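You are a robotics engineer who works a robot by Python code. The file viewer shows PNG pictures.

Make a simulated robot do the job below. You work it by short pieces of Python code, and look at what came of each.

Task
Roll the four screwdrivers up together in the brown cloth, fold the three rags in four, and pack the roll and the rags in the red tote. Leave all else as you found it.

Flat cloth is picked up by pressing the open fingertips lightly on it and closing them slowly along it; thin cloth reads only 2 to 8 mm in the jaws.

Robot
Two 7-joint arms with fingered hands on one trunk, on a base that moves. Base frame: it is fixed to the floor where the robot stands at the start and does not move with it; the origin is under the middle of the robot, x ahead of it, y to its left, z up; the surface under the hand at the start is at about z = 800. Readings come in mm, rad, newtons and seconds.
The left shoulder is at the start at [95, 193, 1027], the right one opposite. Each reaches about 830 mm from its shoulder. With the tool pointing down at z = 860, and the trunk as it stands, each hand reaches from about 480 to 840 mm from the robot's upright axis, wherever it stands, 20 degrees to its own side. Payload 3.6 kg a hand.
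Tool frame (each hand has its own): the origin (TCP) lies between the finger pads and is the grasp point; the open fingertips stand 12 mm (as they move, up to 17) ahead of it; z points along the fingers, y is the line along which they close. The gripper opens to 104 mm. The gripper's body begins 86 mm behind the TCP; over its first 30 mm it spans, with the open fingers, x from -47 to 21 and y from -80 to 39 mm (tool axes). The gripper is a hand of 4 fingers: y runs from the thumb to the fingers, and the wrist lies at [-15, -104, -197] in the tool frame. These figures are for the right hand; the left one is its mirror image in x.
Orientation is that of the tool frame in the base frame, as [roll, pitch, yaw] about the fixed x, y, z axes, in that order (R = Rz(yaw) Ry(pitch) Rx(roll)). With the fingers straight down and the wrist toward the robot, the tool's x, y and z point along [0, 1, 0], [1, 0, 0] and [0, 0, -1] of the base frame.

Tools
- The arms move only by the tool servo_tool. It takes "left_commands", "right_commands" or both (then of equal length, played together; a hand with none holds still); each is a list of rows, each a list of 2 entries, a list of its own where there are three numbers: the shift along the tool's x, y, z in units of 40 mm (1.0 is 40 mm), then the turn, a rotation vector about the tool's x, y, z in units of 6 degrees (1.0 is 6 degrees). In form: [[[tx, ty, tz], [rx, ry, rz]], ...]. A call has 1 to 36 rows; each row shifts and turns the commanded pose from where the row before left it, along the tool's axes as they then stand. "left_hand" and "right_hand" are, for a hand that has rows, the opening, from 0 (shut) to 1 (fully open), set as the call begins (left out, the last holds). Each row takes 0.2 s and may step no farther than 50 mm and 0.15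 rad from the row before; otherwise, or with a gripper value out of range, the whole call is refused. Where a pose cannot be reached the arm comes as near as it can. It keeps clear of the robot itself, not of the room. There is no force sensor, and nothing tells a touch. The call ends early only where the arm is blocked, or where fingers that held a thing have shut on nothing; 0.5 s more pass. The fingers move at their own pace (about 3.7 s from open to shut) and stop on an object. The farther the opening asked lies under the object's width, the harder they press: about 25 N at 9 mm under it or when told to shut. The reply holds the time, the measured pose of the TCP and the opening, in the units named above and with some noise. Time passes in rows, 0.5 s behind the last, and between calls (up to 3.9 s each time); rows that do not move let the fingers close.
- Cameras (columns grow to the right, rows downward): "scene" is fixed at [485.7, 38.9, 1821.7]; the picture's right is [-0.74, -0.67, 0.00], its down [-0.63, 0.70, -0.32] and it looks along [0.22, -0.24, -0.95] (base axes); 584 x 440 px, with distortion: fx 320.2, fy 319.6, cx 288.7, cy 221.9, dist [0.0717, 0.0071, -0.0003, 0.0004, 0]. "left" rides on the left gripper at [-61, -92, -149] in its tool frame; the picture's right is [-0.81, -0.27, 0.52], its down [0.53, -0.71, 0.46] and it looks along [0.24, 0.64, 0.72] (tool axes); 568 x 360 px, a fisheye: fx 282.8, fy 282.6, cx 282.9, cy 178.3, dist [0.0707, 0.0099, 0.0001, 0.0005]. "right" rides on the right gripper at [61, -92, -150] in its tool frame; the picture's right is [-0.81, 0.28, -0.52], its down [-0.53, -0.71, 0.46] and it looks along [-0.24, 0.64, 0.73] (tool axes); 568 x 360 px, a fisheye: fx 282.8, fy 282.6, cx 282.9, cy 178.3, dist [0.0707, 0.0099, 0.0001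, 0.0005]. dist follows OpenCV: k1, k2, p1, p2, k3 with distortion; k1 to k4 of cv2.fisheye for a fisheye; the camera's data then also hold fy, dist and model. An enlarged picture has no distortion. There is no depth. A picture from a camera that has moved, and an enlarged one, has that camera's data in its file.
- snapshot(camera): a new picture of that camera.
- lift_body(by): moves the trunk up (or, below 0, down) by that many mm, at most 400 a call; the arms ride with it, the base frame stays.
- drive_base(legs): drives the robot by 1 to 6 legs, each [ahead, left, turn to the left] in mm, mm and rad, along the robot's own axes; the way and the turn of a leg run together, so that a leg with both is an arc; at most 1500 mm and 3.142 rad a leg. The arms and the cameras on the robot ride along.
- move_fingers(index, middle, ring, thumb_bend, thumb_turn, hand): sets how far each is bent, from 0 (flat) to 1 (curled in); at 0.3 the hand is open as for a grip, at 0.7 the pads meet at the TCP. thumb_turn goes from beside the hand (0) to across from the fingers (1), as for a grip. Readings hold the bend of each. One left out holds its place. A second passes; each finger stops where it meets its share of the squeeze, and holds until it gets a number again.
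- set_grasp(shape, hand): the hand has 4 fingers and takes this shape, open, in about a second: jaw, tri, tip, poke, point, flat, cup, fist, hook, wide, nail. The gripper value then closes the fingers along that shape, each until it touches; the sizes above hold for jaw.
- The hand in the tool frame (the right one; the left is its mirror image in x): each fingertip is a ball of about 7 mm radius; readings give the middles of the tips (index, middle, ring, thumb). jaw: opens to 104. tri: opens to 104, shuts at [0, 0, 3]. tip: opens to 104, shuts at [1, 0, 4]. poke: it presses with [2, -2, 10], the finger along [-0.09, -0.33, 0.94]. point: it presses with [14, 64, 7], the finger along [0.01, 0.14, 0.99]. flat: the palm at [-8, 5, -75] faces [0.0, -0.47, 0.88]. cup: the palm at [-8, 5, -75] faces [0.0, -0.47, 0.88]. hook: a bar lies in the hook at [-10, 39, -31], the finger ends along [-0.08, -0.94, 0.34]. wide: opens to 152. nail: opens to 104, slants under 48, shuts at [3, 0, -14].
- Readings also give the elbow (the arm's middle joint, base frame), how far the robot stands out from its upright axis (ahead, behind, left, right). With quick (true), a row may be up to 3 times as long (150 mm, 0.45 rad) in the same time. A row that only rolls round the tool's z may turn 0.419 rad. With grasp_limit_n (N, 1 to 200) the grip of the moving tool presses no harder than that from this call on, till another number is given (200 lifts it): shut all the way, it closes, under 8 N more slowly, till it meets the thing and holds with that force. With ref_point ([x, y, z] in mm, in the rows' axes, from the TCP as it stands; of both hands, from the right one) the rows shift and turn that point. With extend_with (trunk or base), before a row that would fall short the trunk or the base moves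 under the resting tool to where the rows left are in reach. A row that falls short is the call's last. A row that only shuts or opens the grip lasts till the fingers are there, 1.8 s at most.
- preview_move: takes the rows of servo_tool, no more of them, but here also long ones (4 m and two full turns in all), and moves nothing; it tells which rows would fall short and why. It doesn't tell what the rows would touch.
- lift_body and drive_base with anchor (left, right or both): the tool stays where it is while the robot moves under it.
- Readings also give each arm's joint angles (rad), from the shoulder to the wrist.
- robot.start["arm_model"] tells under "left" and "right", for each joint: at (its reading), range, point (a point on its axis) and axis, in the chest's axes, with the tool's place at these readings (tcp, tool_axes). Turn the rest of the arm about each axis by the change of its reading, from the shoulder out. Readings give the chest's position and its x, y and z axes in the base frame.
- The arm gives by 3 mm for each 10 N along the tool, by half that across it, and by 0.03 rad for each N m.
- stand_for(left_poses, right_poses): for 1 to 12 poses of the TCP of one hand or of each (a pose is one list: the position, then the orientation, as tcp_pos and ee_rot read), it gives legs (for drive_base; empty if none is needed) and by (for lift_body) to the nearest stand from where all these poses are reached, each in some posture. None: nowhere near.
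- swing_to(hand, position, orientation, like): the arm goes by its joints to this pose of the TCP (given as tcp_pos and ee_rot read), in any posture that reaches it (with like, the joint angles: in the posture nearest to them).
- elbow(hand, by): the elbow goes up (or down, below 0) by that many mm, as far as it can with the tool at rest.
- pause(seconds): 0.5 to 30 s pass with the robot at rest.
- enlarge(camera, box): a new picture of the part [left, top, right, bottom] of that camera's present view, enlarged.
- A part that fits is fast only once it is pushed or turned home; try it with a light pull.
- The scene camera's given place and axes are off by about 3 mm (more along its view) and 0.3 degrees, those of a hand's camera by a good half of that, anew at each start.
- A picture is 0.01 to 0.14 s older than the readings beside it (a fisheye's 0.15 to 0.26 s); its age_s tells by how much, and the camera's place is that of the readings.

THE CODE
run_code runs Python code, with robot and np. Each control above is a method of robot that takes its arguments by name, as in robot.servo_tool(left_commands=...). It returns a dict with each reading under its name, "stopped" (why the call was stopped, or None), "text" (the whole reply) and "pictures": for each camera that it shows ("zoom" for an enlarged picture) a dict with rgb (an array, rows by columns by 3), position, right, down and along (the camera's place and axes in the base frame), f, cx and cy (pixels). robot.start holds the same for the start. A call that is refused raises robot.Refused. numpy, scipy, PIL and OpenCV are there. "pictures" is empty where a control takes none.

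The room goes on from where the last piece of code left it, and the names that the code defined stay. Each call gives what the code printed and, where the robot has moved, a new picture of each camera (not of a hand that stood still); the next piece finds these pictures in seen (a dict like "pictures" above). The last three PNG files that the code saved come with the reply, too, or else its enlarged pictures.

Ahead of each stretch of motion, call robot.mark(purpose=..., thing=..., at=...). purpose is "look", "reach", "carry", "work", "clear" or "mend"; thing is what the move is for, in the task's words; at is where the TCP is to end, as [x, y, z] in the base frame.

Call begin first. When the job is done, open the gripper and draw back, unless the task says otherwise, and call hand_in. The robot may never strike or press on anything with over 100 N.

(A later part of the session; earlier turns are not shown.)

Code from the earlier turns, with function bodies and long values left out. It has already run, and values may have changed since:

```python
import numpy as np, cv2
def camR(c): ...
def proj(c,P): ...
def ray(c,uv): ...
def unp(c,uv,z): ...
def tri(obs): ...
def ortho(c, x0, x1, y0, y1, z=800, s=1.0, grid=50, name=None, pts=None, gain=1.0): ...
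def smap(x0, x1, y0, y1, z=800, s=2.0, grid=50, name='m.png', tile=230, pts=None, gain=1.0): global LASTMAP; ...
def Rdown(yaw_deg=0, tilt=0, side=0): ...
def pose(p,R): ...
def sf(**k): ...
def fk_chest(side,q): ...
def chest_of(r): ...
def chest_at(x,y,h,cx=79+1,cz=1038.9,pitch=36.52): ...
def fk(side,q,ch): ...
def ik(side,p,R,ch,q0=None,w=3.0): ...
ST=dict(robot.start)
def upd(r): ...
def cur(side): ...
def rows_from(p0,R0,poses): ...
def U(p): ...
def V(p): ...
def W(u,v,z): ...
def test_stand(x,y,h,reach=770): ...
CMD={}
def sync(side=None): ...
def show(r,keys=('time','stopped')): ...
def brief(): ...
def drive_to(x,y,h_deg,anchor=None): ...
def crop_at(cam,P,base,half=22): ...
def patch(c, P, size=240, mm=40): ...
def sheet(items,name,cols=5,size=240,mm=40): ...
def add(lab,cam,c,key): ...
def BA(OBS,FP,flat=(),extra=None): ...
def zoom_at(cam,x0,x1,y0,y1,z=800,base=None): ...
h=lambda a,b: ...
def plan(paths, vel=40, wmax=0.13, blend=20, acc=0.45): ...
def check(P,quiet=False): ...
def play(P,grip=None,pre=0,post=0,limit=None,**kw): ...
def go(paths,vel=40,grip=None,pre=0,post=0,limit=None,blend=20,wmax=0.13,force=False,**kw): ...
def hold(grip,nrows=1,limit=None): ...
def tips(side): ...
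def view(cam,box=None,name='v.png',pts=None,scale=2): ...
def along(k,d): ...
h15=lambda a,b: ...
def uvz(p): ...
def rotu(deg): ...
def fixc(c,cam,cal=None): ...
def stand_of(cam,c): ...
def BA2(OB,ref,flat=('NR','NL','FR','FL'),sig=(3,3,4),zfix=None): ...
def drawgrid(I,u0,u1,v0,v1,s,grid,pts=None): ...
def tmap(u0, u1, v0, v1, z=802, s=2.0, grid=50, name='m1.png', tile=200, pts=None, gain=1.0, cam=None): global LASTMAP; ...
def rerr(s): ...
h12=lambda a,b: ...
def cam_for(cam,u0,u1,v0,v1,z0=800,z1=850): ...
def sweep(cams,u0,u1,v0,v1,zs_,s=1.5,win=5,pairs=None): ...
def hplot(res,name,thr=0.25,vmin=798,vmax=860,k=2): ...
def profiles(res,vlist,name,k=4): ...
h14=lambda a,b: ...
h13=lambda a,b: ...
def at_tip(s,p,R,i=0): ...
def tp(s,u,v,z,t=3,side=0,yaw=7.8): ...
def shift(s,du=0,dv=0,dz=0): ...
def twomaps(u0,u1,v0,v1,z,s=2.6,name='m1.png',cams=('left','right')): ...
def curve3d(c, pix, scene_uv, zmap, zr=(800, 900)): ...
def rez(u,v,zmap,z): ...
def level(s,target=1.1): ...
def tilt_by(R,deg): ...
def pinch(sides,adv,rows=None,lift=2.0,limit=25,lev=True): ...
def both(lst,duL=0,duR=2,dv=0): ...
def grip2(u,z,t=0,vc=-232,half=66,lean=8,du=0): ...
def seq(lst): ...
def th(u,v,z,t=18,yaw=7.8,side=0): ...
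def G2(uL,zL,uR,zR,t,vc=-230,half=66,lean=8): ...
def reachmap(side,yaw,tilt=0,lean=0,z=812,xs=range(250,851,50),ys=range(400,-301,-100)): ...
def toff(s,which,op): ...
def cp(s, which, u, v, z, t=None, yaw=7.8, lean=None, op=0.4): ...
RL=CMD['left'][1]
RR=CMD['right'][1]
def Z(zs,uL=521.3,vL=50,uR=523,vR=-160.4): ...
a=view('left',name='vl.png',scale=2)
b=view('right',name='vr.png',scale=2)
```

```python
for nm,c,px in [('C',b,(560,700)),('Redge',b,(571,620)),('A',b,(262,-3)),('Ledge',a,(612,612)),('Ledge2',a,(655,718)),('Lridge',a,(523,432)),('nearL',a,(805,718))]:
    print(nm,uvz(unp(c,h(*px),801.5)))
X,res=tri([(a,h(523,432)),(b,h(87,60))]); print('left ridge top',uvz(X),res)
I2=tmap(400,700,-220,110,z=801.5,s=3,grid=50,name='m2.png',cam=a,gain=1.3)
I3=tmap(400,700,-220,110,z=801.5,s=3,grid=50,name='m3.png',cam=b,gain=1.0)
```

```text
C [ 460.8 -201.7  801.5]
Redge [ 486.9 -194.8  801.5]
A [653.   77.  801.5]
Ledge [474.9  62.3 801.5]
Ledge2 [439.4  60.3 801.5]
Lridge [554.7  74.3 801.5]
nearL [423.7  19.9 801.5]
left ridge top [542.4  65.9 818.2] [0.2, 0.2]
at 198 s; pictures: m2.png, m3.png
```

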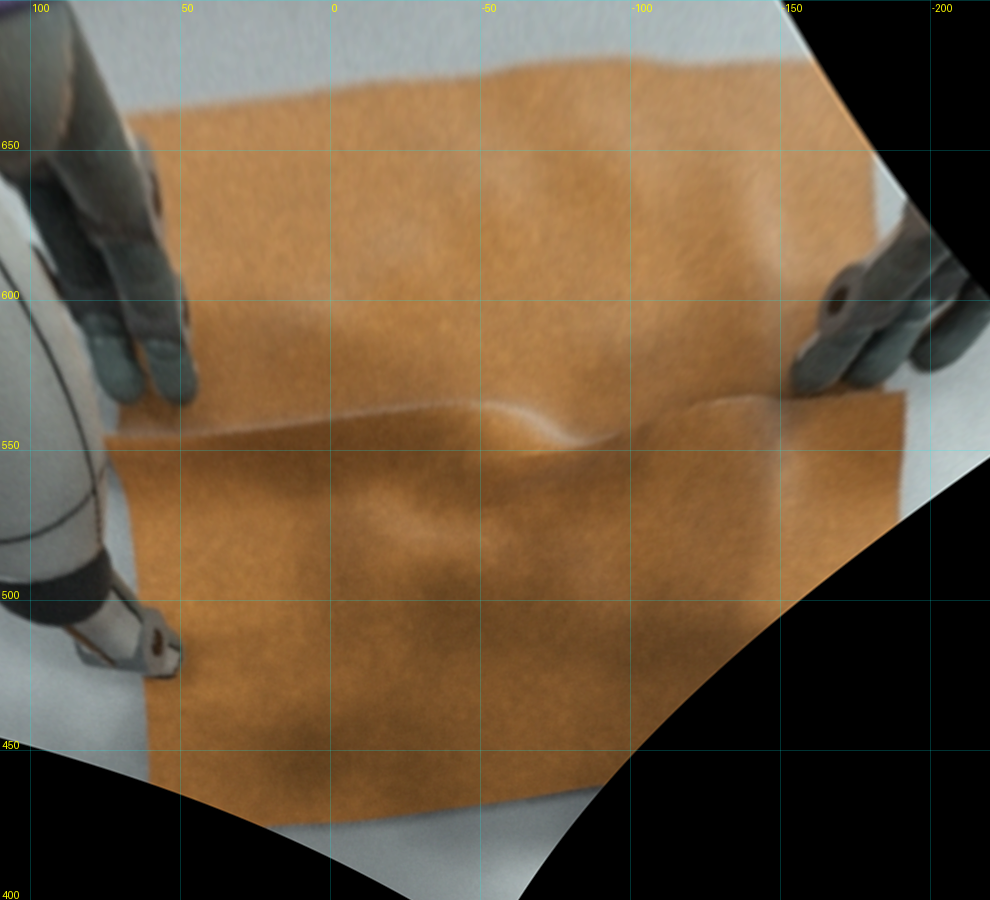

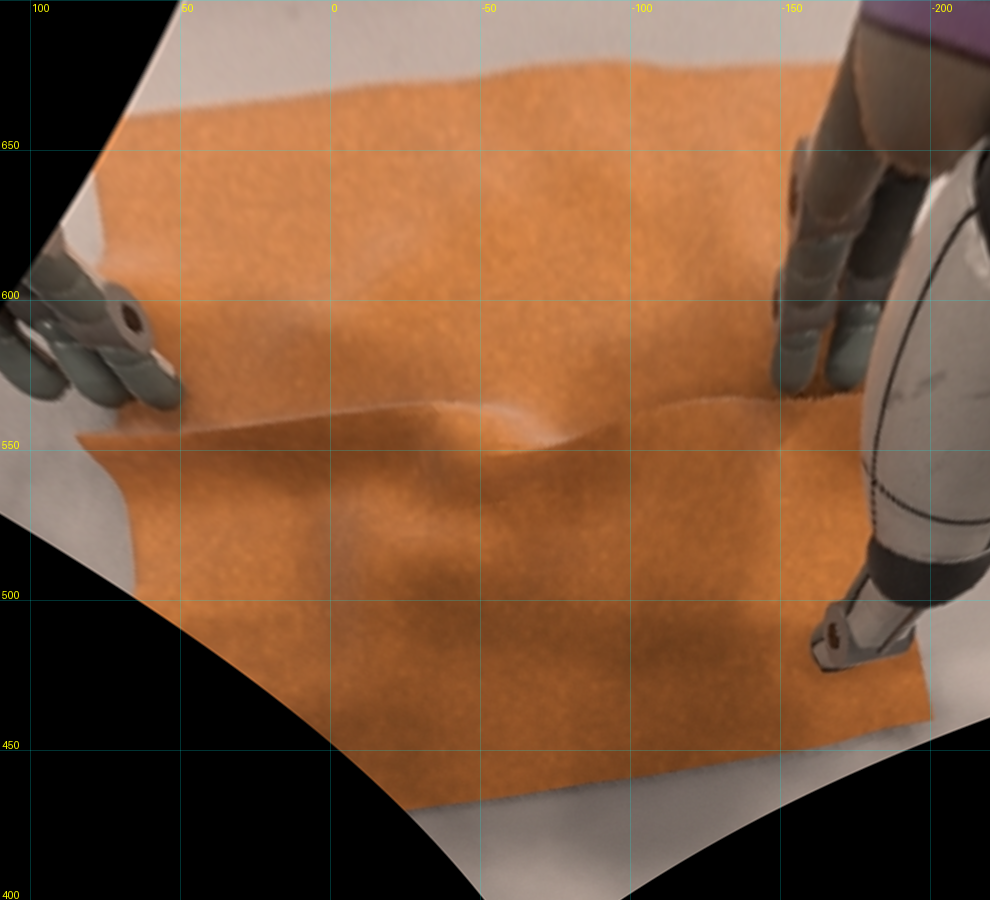

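```python
RL=Rdown(12.8,0.4); RR=Rdown(14.0,0.4)
pL=lambda z:(W(540,47,z),RL); pR=lambda z:(W(564.6,-167,z),RR)
path={'left':[(W(524,49.5,826),CMD['left'][1]),pL(824),pL(809.8)],'right':[(W(530,-161.5,829),CMD['right'][1]),pR(827),pR(809.8)]}
go(path,vel=[12,14,7],blend=6,grip={'left':0.58,'right':0.42})
for s in('left','right'): print(s,[uvz(t) for t in tips(s)],level(s,0.4),rerr(s))
play({'right':[pR(809.8)]*7},grip={'right':0.79})
for s in('left','right'): print(s,[uvz(t) for t in tips(s)],level(s,0.4),rerr(s))
a=view('left',name='vl.png',scale=2); b=view('right',name='vr.png',scale=2)
I1=tmap(380,740,-250,110,z=802,s=3,grid=50,name='m1.png',tile=200,gain=1.1)
```

```text
7 rows: every row is in reach
left [array([576.1,  44.2, 808.8]), array([575.5,  60.5, 809.6]), array([574.7,  76.9, 812.8]), array([501.3,  43.8, 809.9])] 0.469944474122495 ([0.19, -0.17, 0.18], [-0.6, 0.0, 2.7])
right [array([ 593.2, -157.5,  808.9]), array([ 593.5, -173.7,  809.7]), array([ 597.6, -191.2,  813.1]), array([ 535.6, -170.3,  809.8])] 0.5706245799155663 ([-0.09, 0.17, 0.01], [-0.1, 0.1, 2.8])
left [array([576.3,  44. , 809.2]), array([575.8,  61. , 809.2]), array([574.9,  76.7, 813.1]), array([501.5,  43.6, 809.9])] 0.30309314736699267 ([0.02, -0.12, 0.18], [-0.4, -0.2, 2.9])
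right [array([ 608.9, -156.3,  808.3]), array([ 611.1, -172.6,  808.9]), array([ 609.8, -189.1,  812.8]), array([ 518.5, -171.3,  808.4])] -0.18501807051533195 ([-0.09, 0.11, 0.01], [0.1, 0.3, 2.9])
at 202 s; pictures: scene, right, left, vl.png, vr.png, m1.png
```

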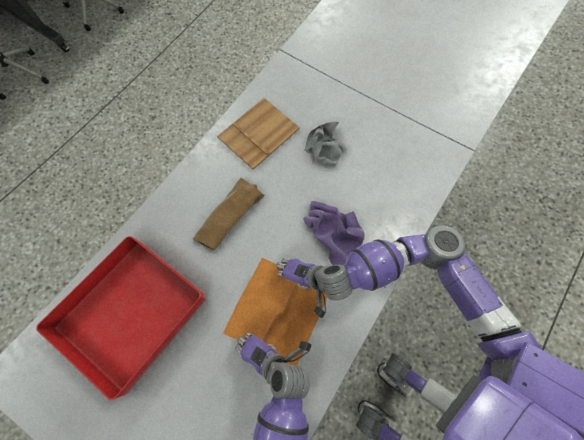

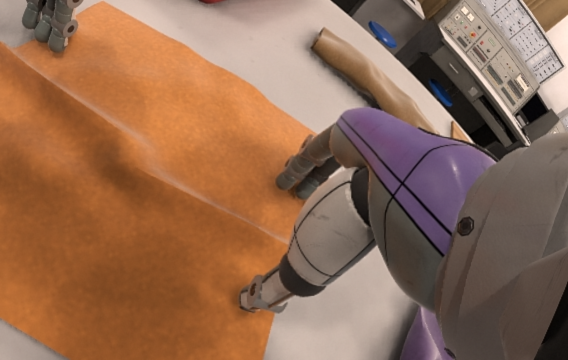

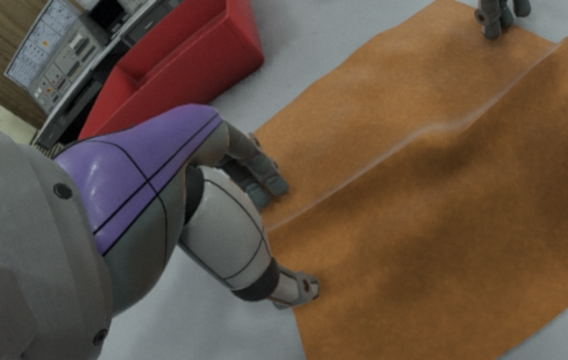

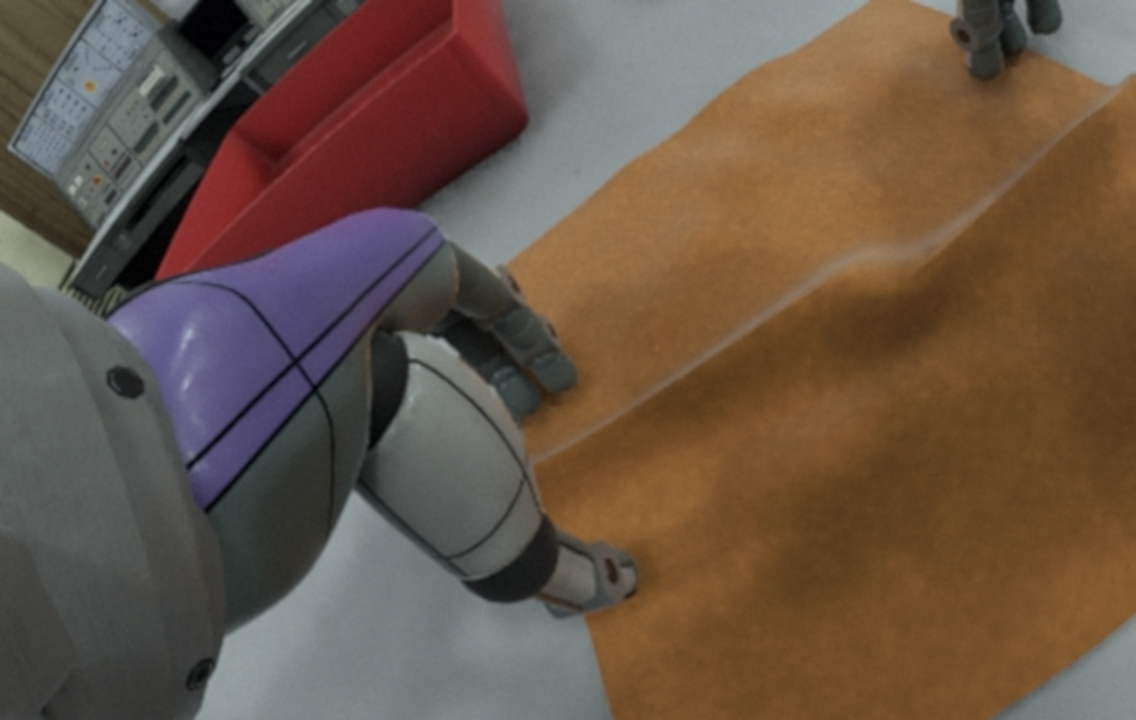

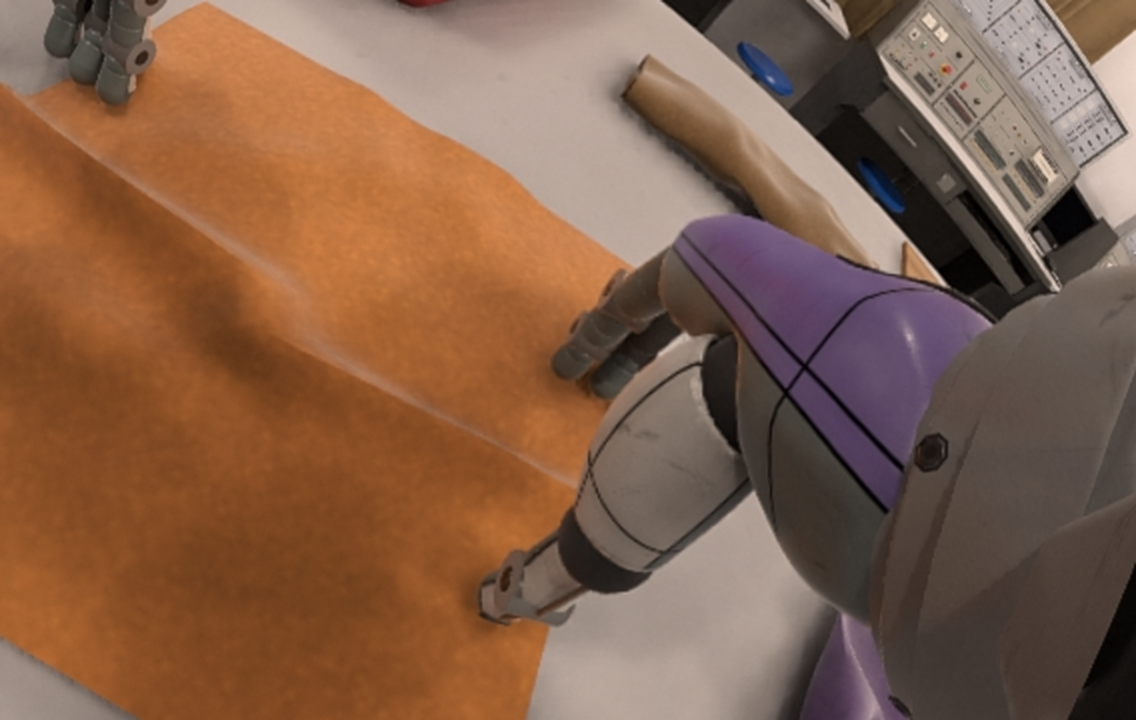

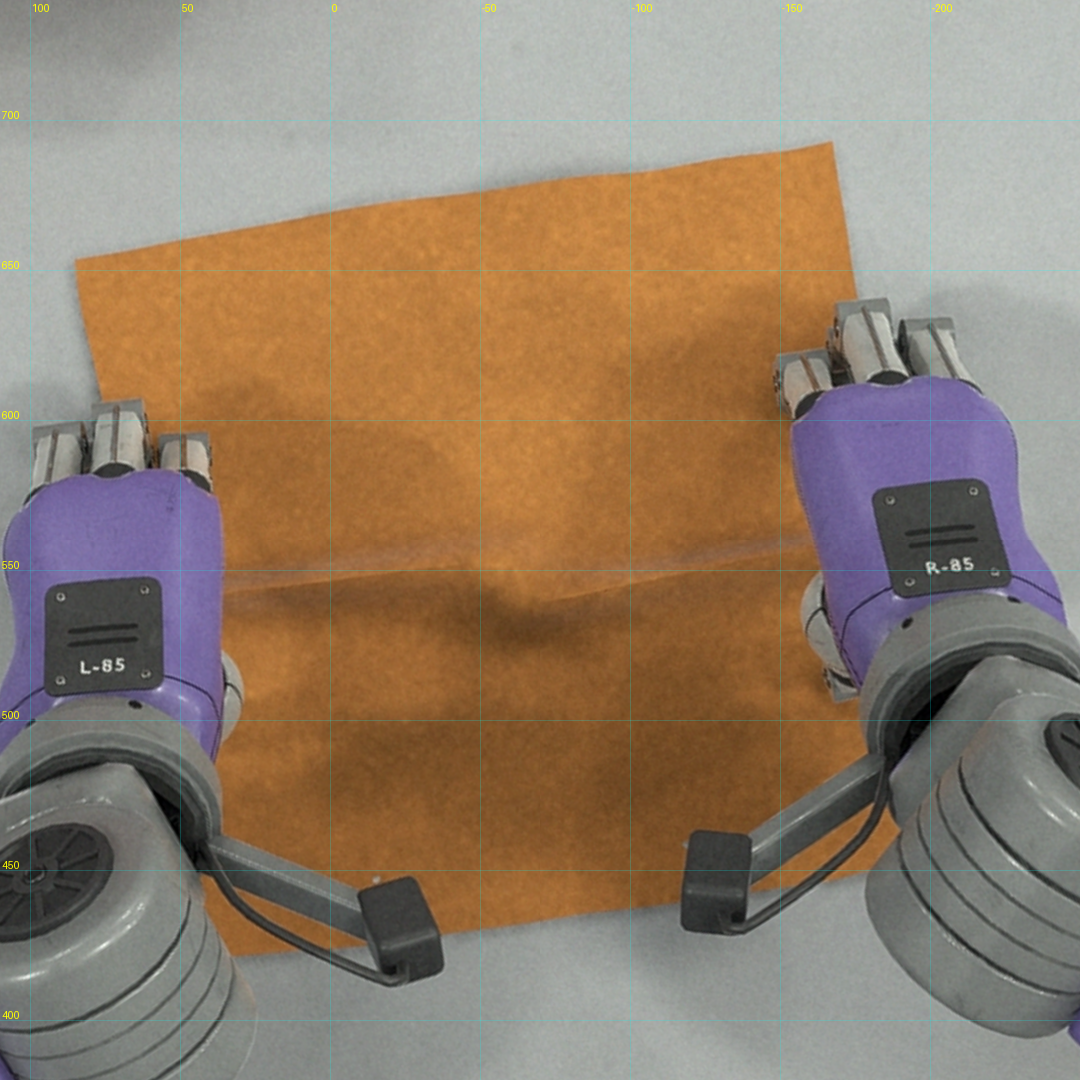

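```python
robot.mark(purpose='work',thing='orange rag',at=[float(x) for x in W(540,47,812)])
RR=Rdown(15.0,0.4)
play({'right':[(W(564.8,-167,816),RR),(W(568,-165.5,818),RR),(W(570.3,-164,815),RR),(W(570.3,-164,809.8),RR)]})
pinch(['left','right'],0,limit=18,lev=False); brief()
a=view('left',name='vl.png',scale=2); b=view('right',name='vr.png',scale=2)
I1=tmap(380,740,-250,110,z=802,s=3,grid=50,name='m1.png',tile=200,gain=1.1)
```

```text
left bend [0.7, 0.71, 0.72, 0.7, 1.0] [[-6.5, 1.8, 4.1], [10.2, 2.2, 3.8], [27.6, -0.1, -0.5], [0.6, -10.0, 4.4]] ([0.19, -0.17, 0.18], [-0.7, -0.4, 1.6])
right bend [0.7, 0.71, 0.72, 0.66, 1.0] [[6.0, 2.3, 3.4], [-11.1, 2.3, 4.4], [-28.2, -0.8, -0.3], [0.4, -13.0, 2.5]] ([-0.21, 0.23, -0.08], [-0.8, 0.9, 1.7])
left p [527.9 119.5 813.4] uv 539.2 46.8 err [-0.7 -0.4  1.6] rot 0.32 gap 0.0 q [2.039, 0.654, -1.419, 1.838, 0.841, -1.445, 1.265] el [250.0, 343.0, 990.0]
right p [586.5 -84.2 813.5] uv 569.6 -163.0 err [-0.8  0.9  1.7] rot 0.32 gap 0.0 q [2.035, 0.684, -1.401, 1.716, 0.927, -1.243, 0.96] el [345.0, -378.0, 990.0]
t 210.7 base [-55.9, -62.9, 0.142] chest [23.5, -51.7, 1041.4]
at 211 s; pictures: scene, right, left, vl.png, vr.png, m1.png
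```

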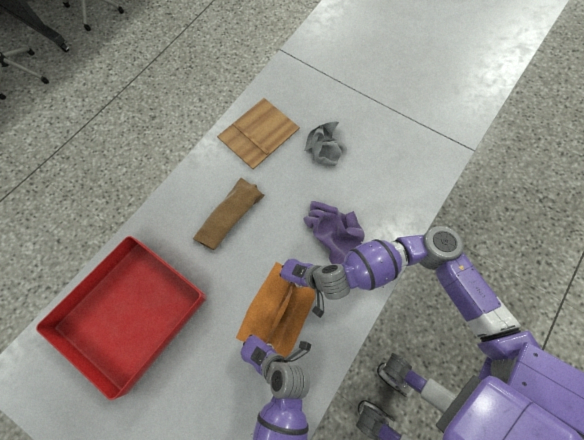

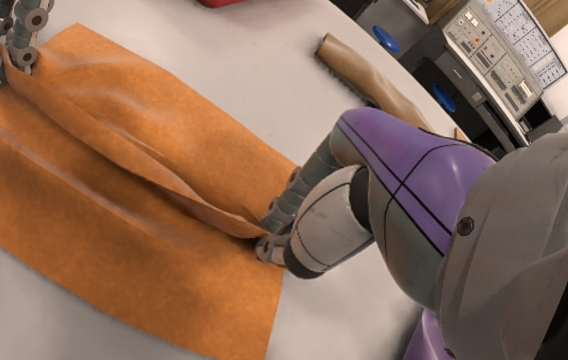

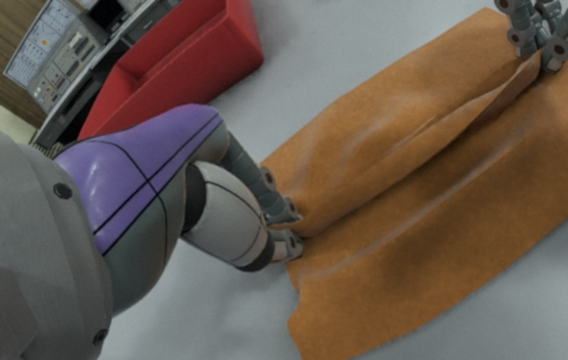

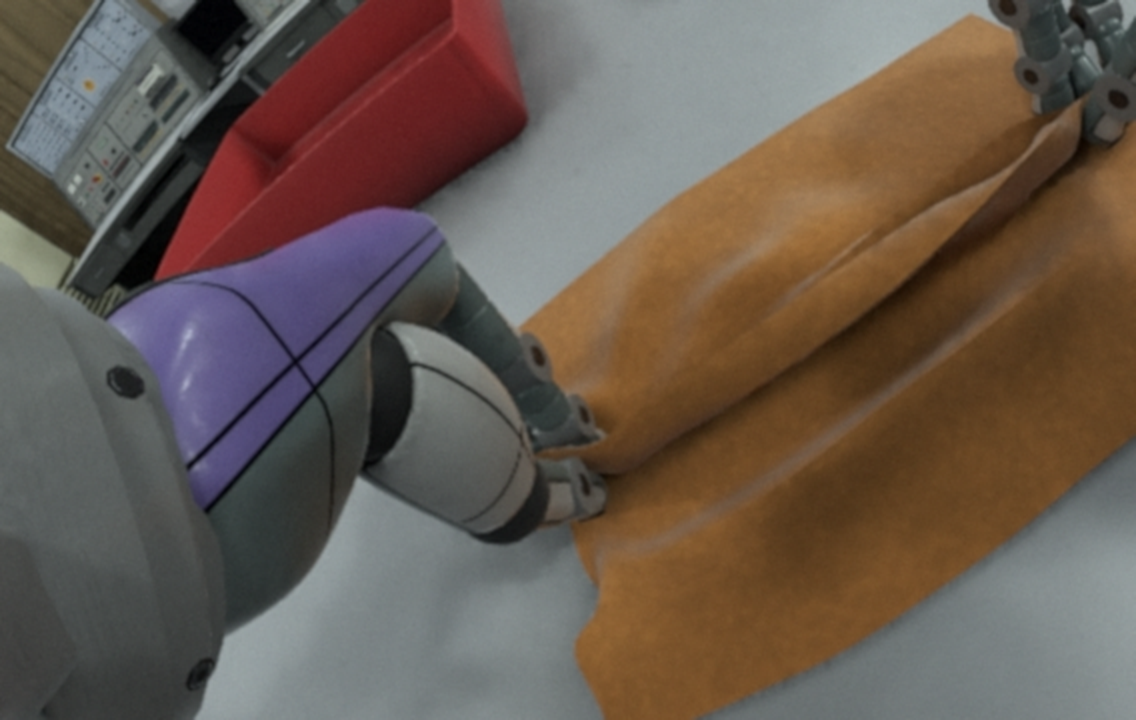

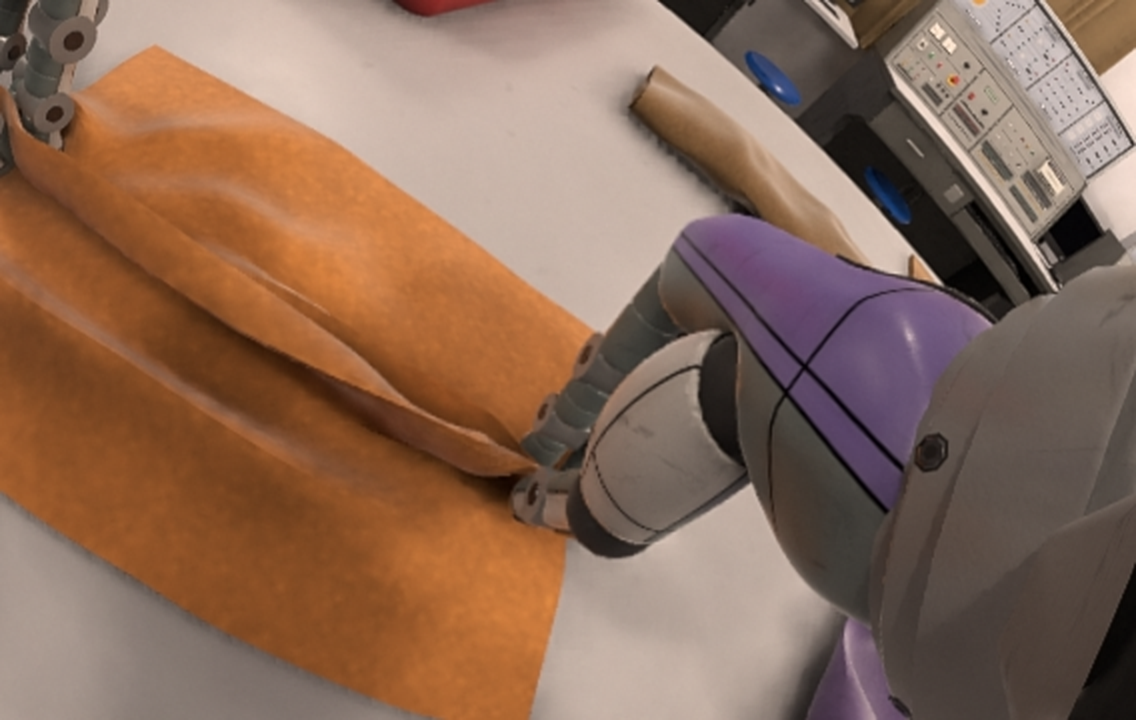

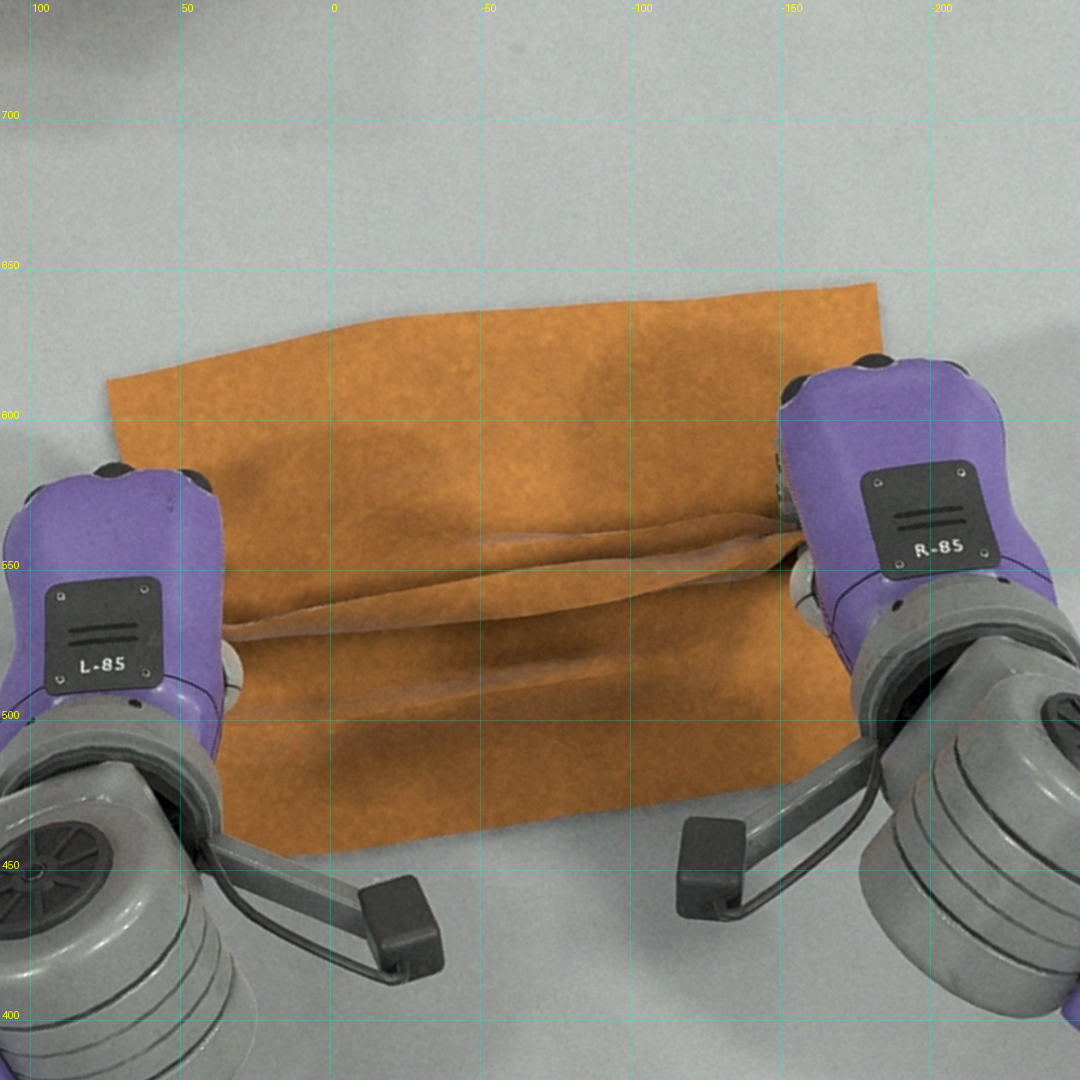

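```python
def pair(u,v,z,psi,half,t=0,lean=0,toe=0,dzR=0):
    a_=np.radians(psi); dx=np.array([-np.sin(a_),np.cos(a_)])
    return {'left':(W(u+half*dx[0],v+half*dx[1],z),Rdown(7.8+psi-toe,t,-lean)),'right':(W(u-half*dx[0],v-half*dx[1],z+dzR),Rdown(7.8+psi+toe,t,lean))}
def seqp(K): return {s:[k[s] for k in K] for s in K[0]}
K=[pair(555.2,-58.5,850,8.2,106.8),pair(570,-40,900,22,107.3),pair(598,-2,915,45,107.3,t=3)]
P=plan(seqp(K),[14,25,25],0.12,24)
if check(P):
    play(P); brief()
    for s in('left','right'): print(s,ST[s+'_bend'])
    a=view('left',name='vl.png',scale=2); b=view('right',name='vr.png',scale=2)
    I1=tmap(420,780,-200,160,z=850,s=3,grid=50,name='m1.png',tile=200,gain=1.1)
```

```text
10 rows: every row is in reach
left p [507.1 143.9 915.4] uv 521.9 73.7 err [-0.2 -0.1  0.4] rot 0.18 gap 0.0 q [2.374, 0.515, -1.541, 1.765, 1.075, -1.929, 1.888] el [274.0, 307.0, 1079.0]
right p [678.1  14.  914.8] uv 673.7 -78.2 err [-0.1 -0.3 -0.2] rot 0.15 gap 0.0 q [2.215, 0.204, -1.213, 0.744, 1.497, -1.147, -0.293] el [379.0, -233.0, 1043.0]
t 213.8 base [-56.0, -62.9, 0.142] chest [23.8, -51.7, 1042.0]
left [0.7, 0.71, 0.72, 0.7, 1.0]
right [0.7, 0.71, 0.72, 0.66, 1.0]
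at 215 s; pictures: scene, right, left, vl.png, vr.png, m1.png
```

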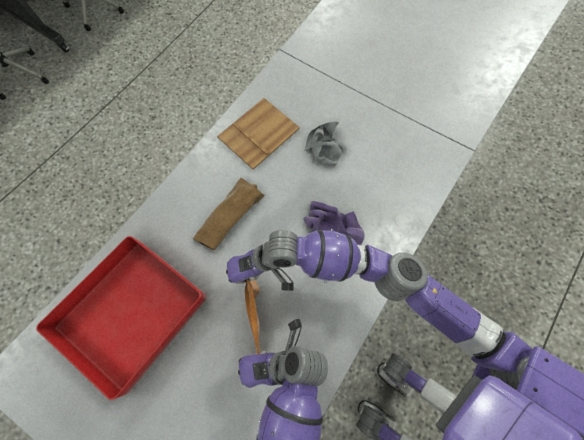

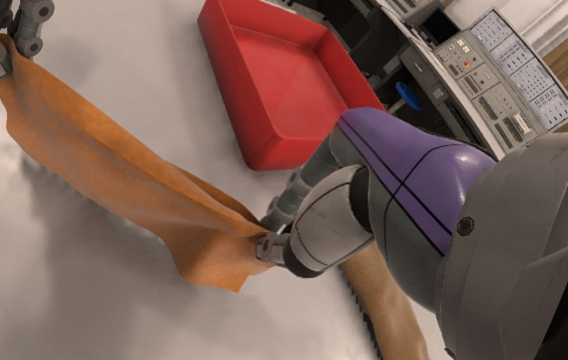

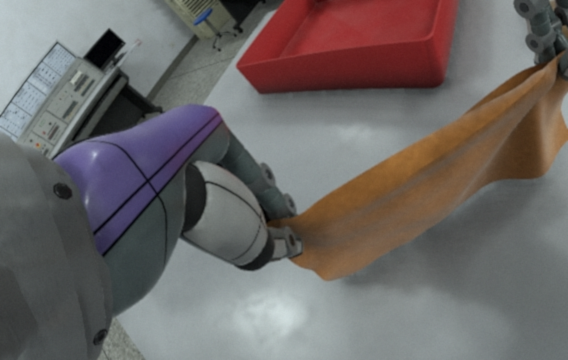

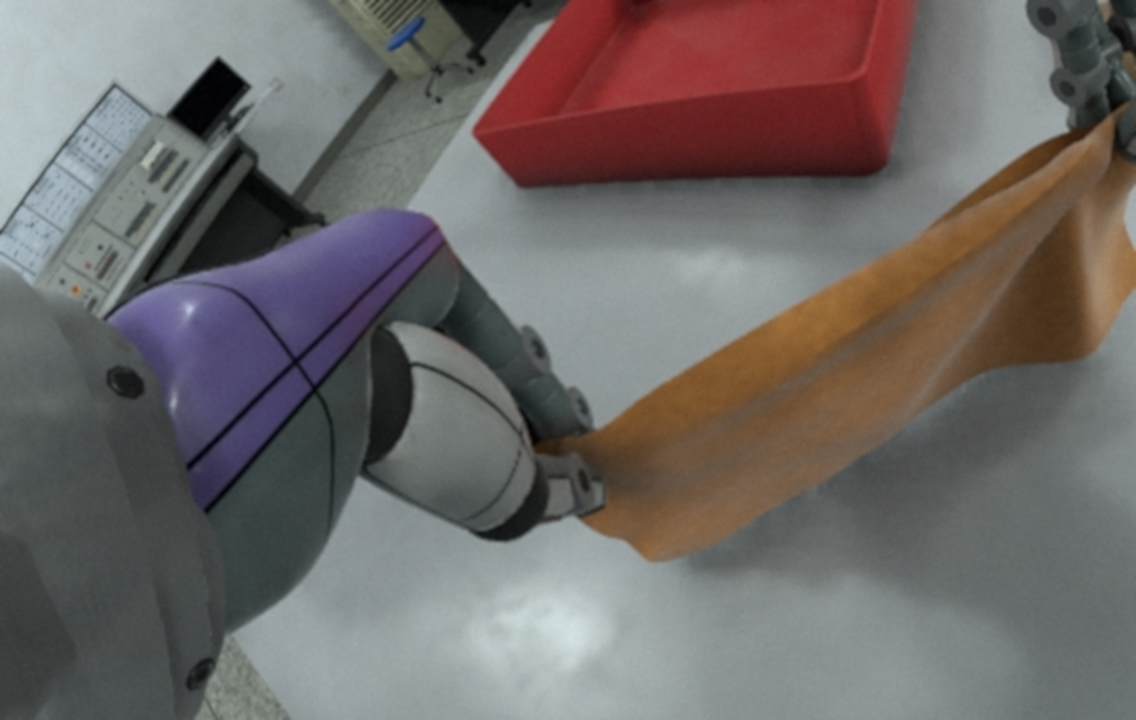

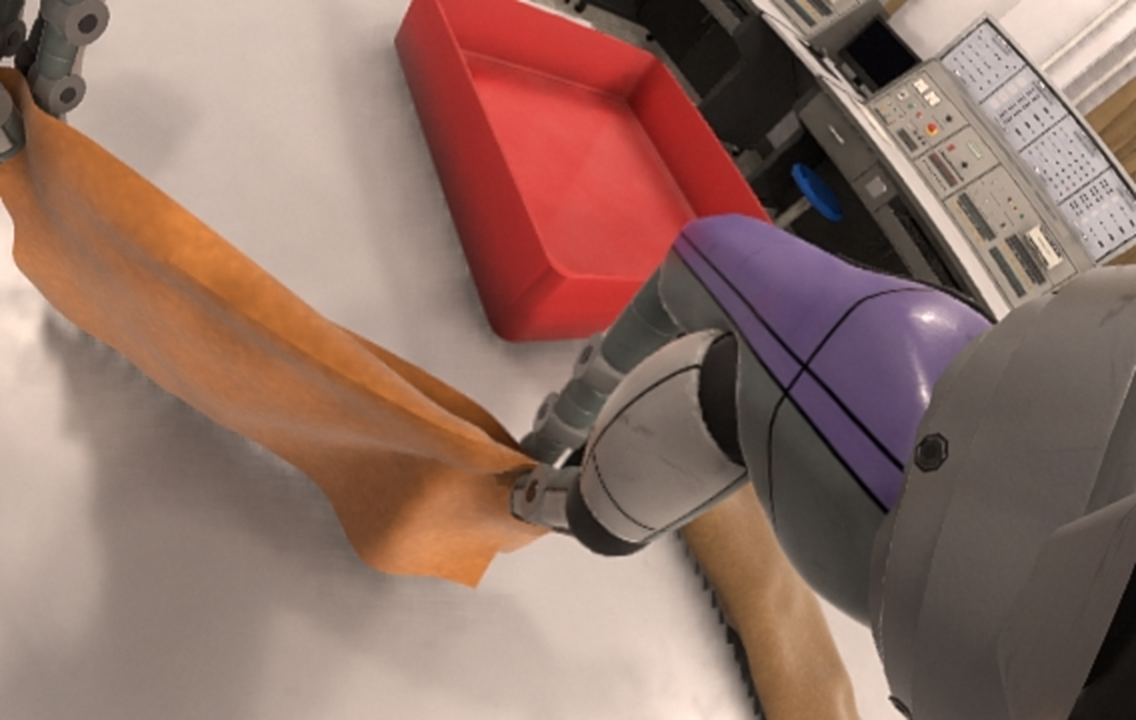

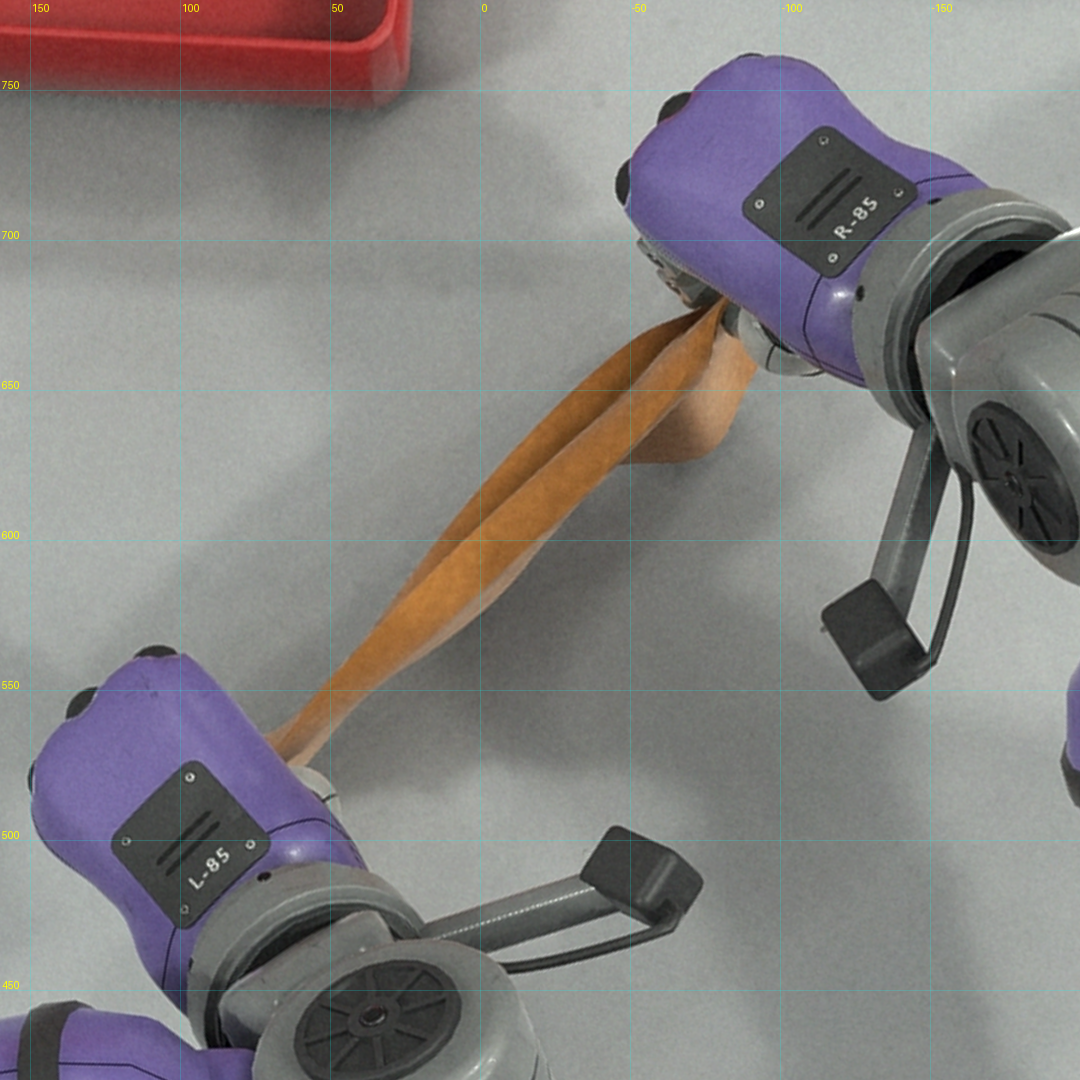

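```python
for pl,pr in [((1090,358),(372,568)),((652,560),(16,268)),((990,368),(312,478))]:
    X,res=tri([(a,h(*pl)),(b,h(*pr))]); print(uvz(X),res)
b1=view('right',[130,150,330,330],name='vr.png',scale=1.6)
a1=view('left',[440,40,568,200],name='vl.png',scale=1.6)
```

```text
[633.6 -82.  825. ] [0.0, 0.0]
[505.7  79.2 829.5] [1.0, 1.0]
[618.3 -40.4 834.2] [0.1, 0.1]
at 215 s; pictures: vr.png, vl.png
```

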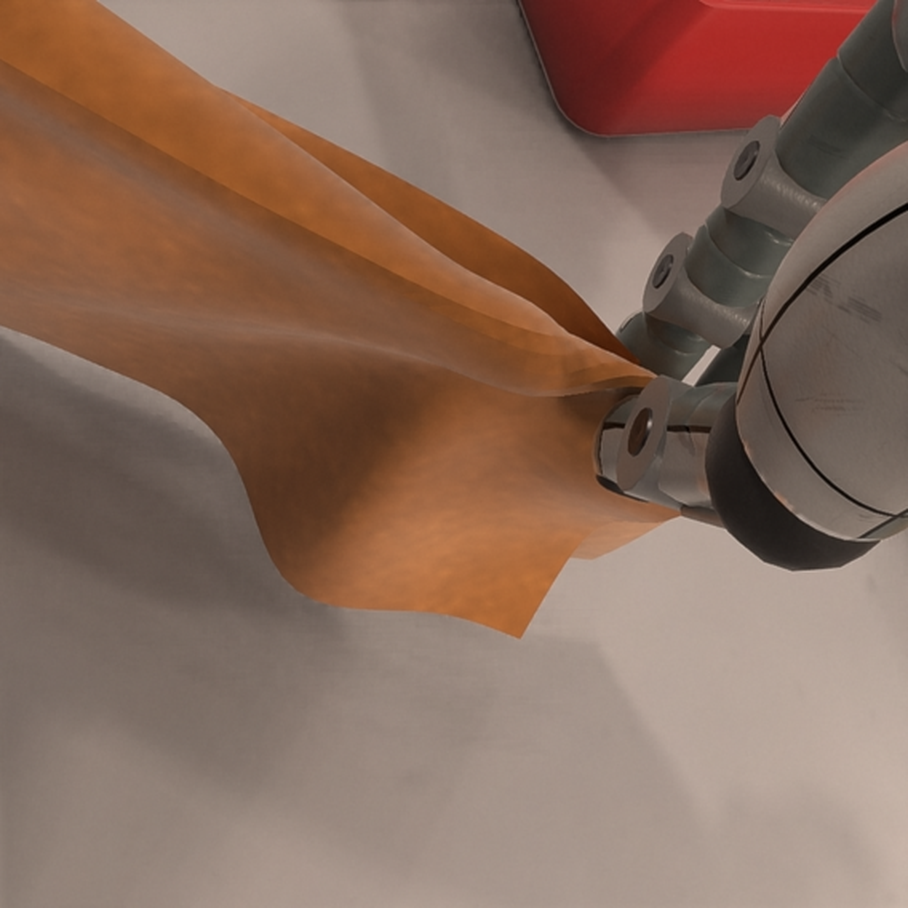

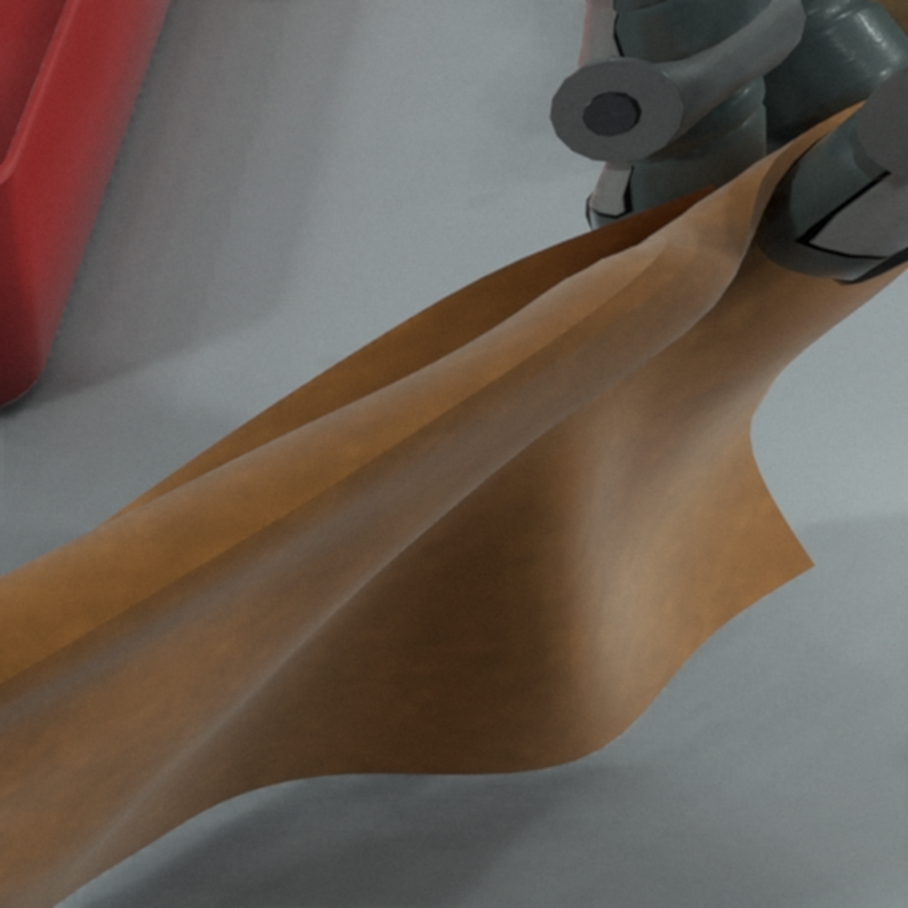

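```python
def along(u0,v0,psi,half,lst,lean=0,toe=0):
    a_=np.radians(psi); return [pair(u0-s*np.cos(a_),v0-s*np.sin(a_),z,psi,half,t,lean,toe) for s,z,t in lst]
K=along(598,-2,45,107.3,[(10,889,4),(55,870,7),(98,842,10),(125,822,12)])
P=plan(seqp(K),[14,16,16,12],0.12,14)
K2=along(598,-2,45,107.3,[(128,822,12),(132,822,12),(136,822,12),(140,822,12),(144,822,12),(148,822,12),(153,823,12),(158,826,12),(163,835,11),(166,850,9),(167,862,7)])
P2=seqp(K2)
if check({s:P[s]+P2[s] for s in P}):
    play(P)
    a=view('left',name='vl0.png',scale=1.5)
    robot.mark(purpose='clear',thing='orange rag',at=[float(x) for x in K2[-1]['left'][0]])
    play(P2,grip={'left':0.5,'right':0.5}); brief()
    b=view('right',name='vr.png',scale=2)
    I1=tmap(360,720,-250,110,z=804,s=3,grid=50,name='m1.png',tile=200,gain=1.1)
```

```text
23 rows: every row is in reach
left p [405.9  11.1 862.6] uv 403.7 -44.1 err [-0.4  0.1  0.6] rot 0.28 gap 51.9 q [2.613, 0.119, -1.876, 1.991, 1.435, -1.834, 2.562] el [300.0, 191.0, 1145.0]
right p [ 577.9 -119.3  861.3] uv 556.4 -196.6 err [ 0.7 -0.6 -0.7] rot 0.17 gap 51.3 q [1.969, 0.878, -1.189, 1.67, 1.466, -1.012, -0.042] el [312.0, -431.0, 988.0]
t 220.5 base [-56.0, -62.9, 0.142] chest [24.0, -51.7, 1041.0]
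at 221 s; pictures: scene, right, left, vl0.png, vr.png, m1.png
```

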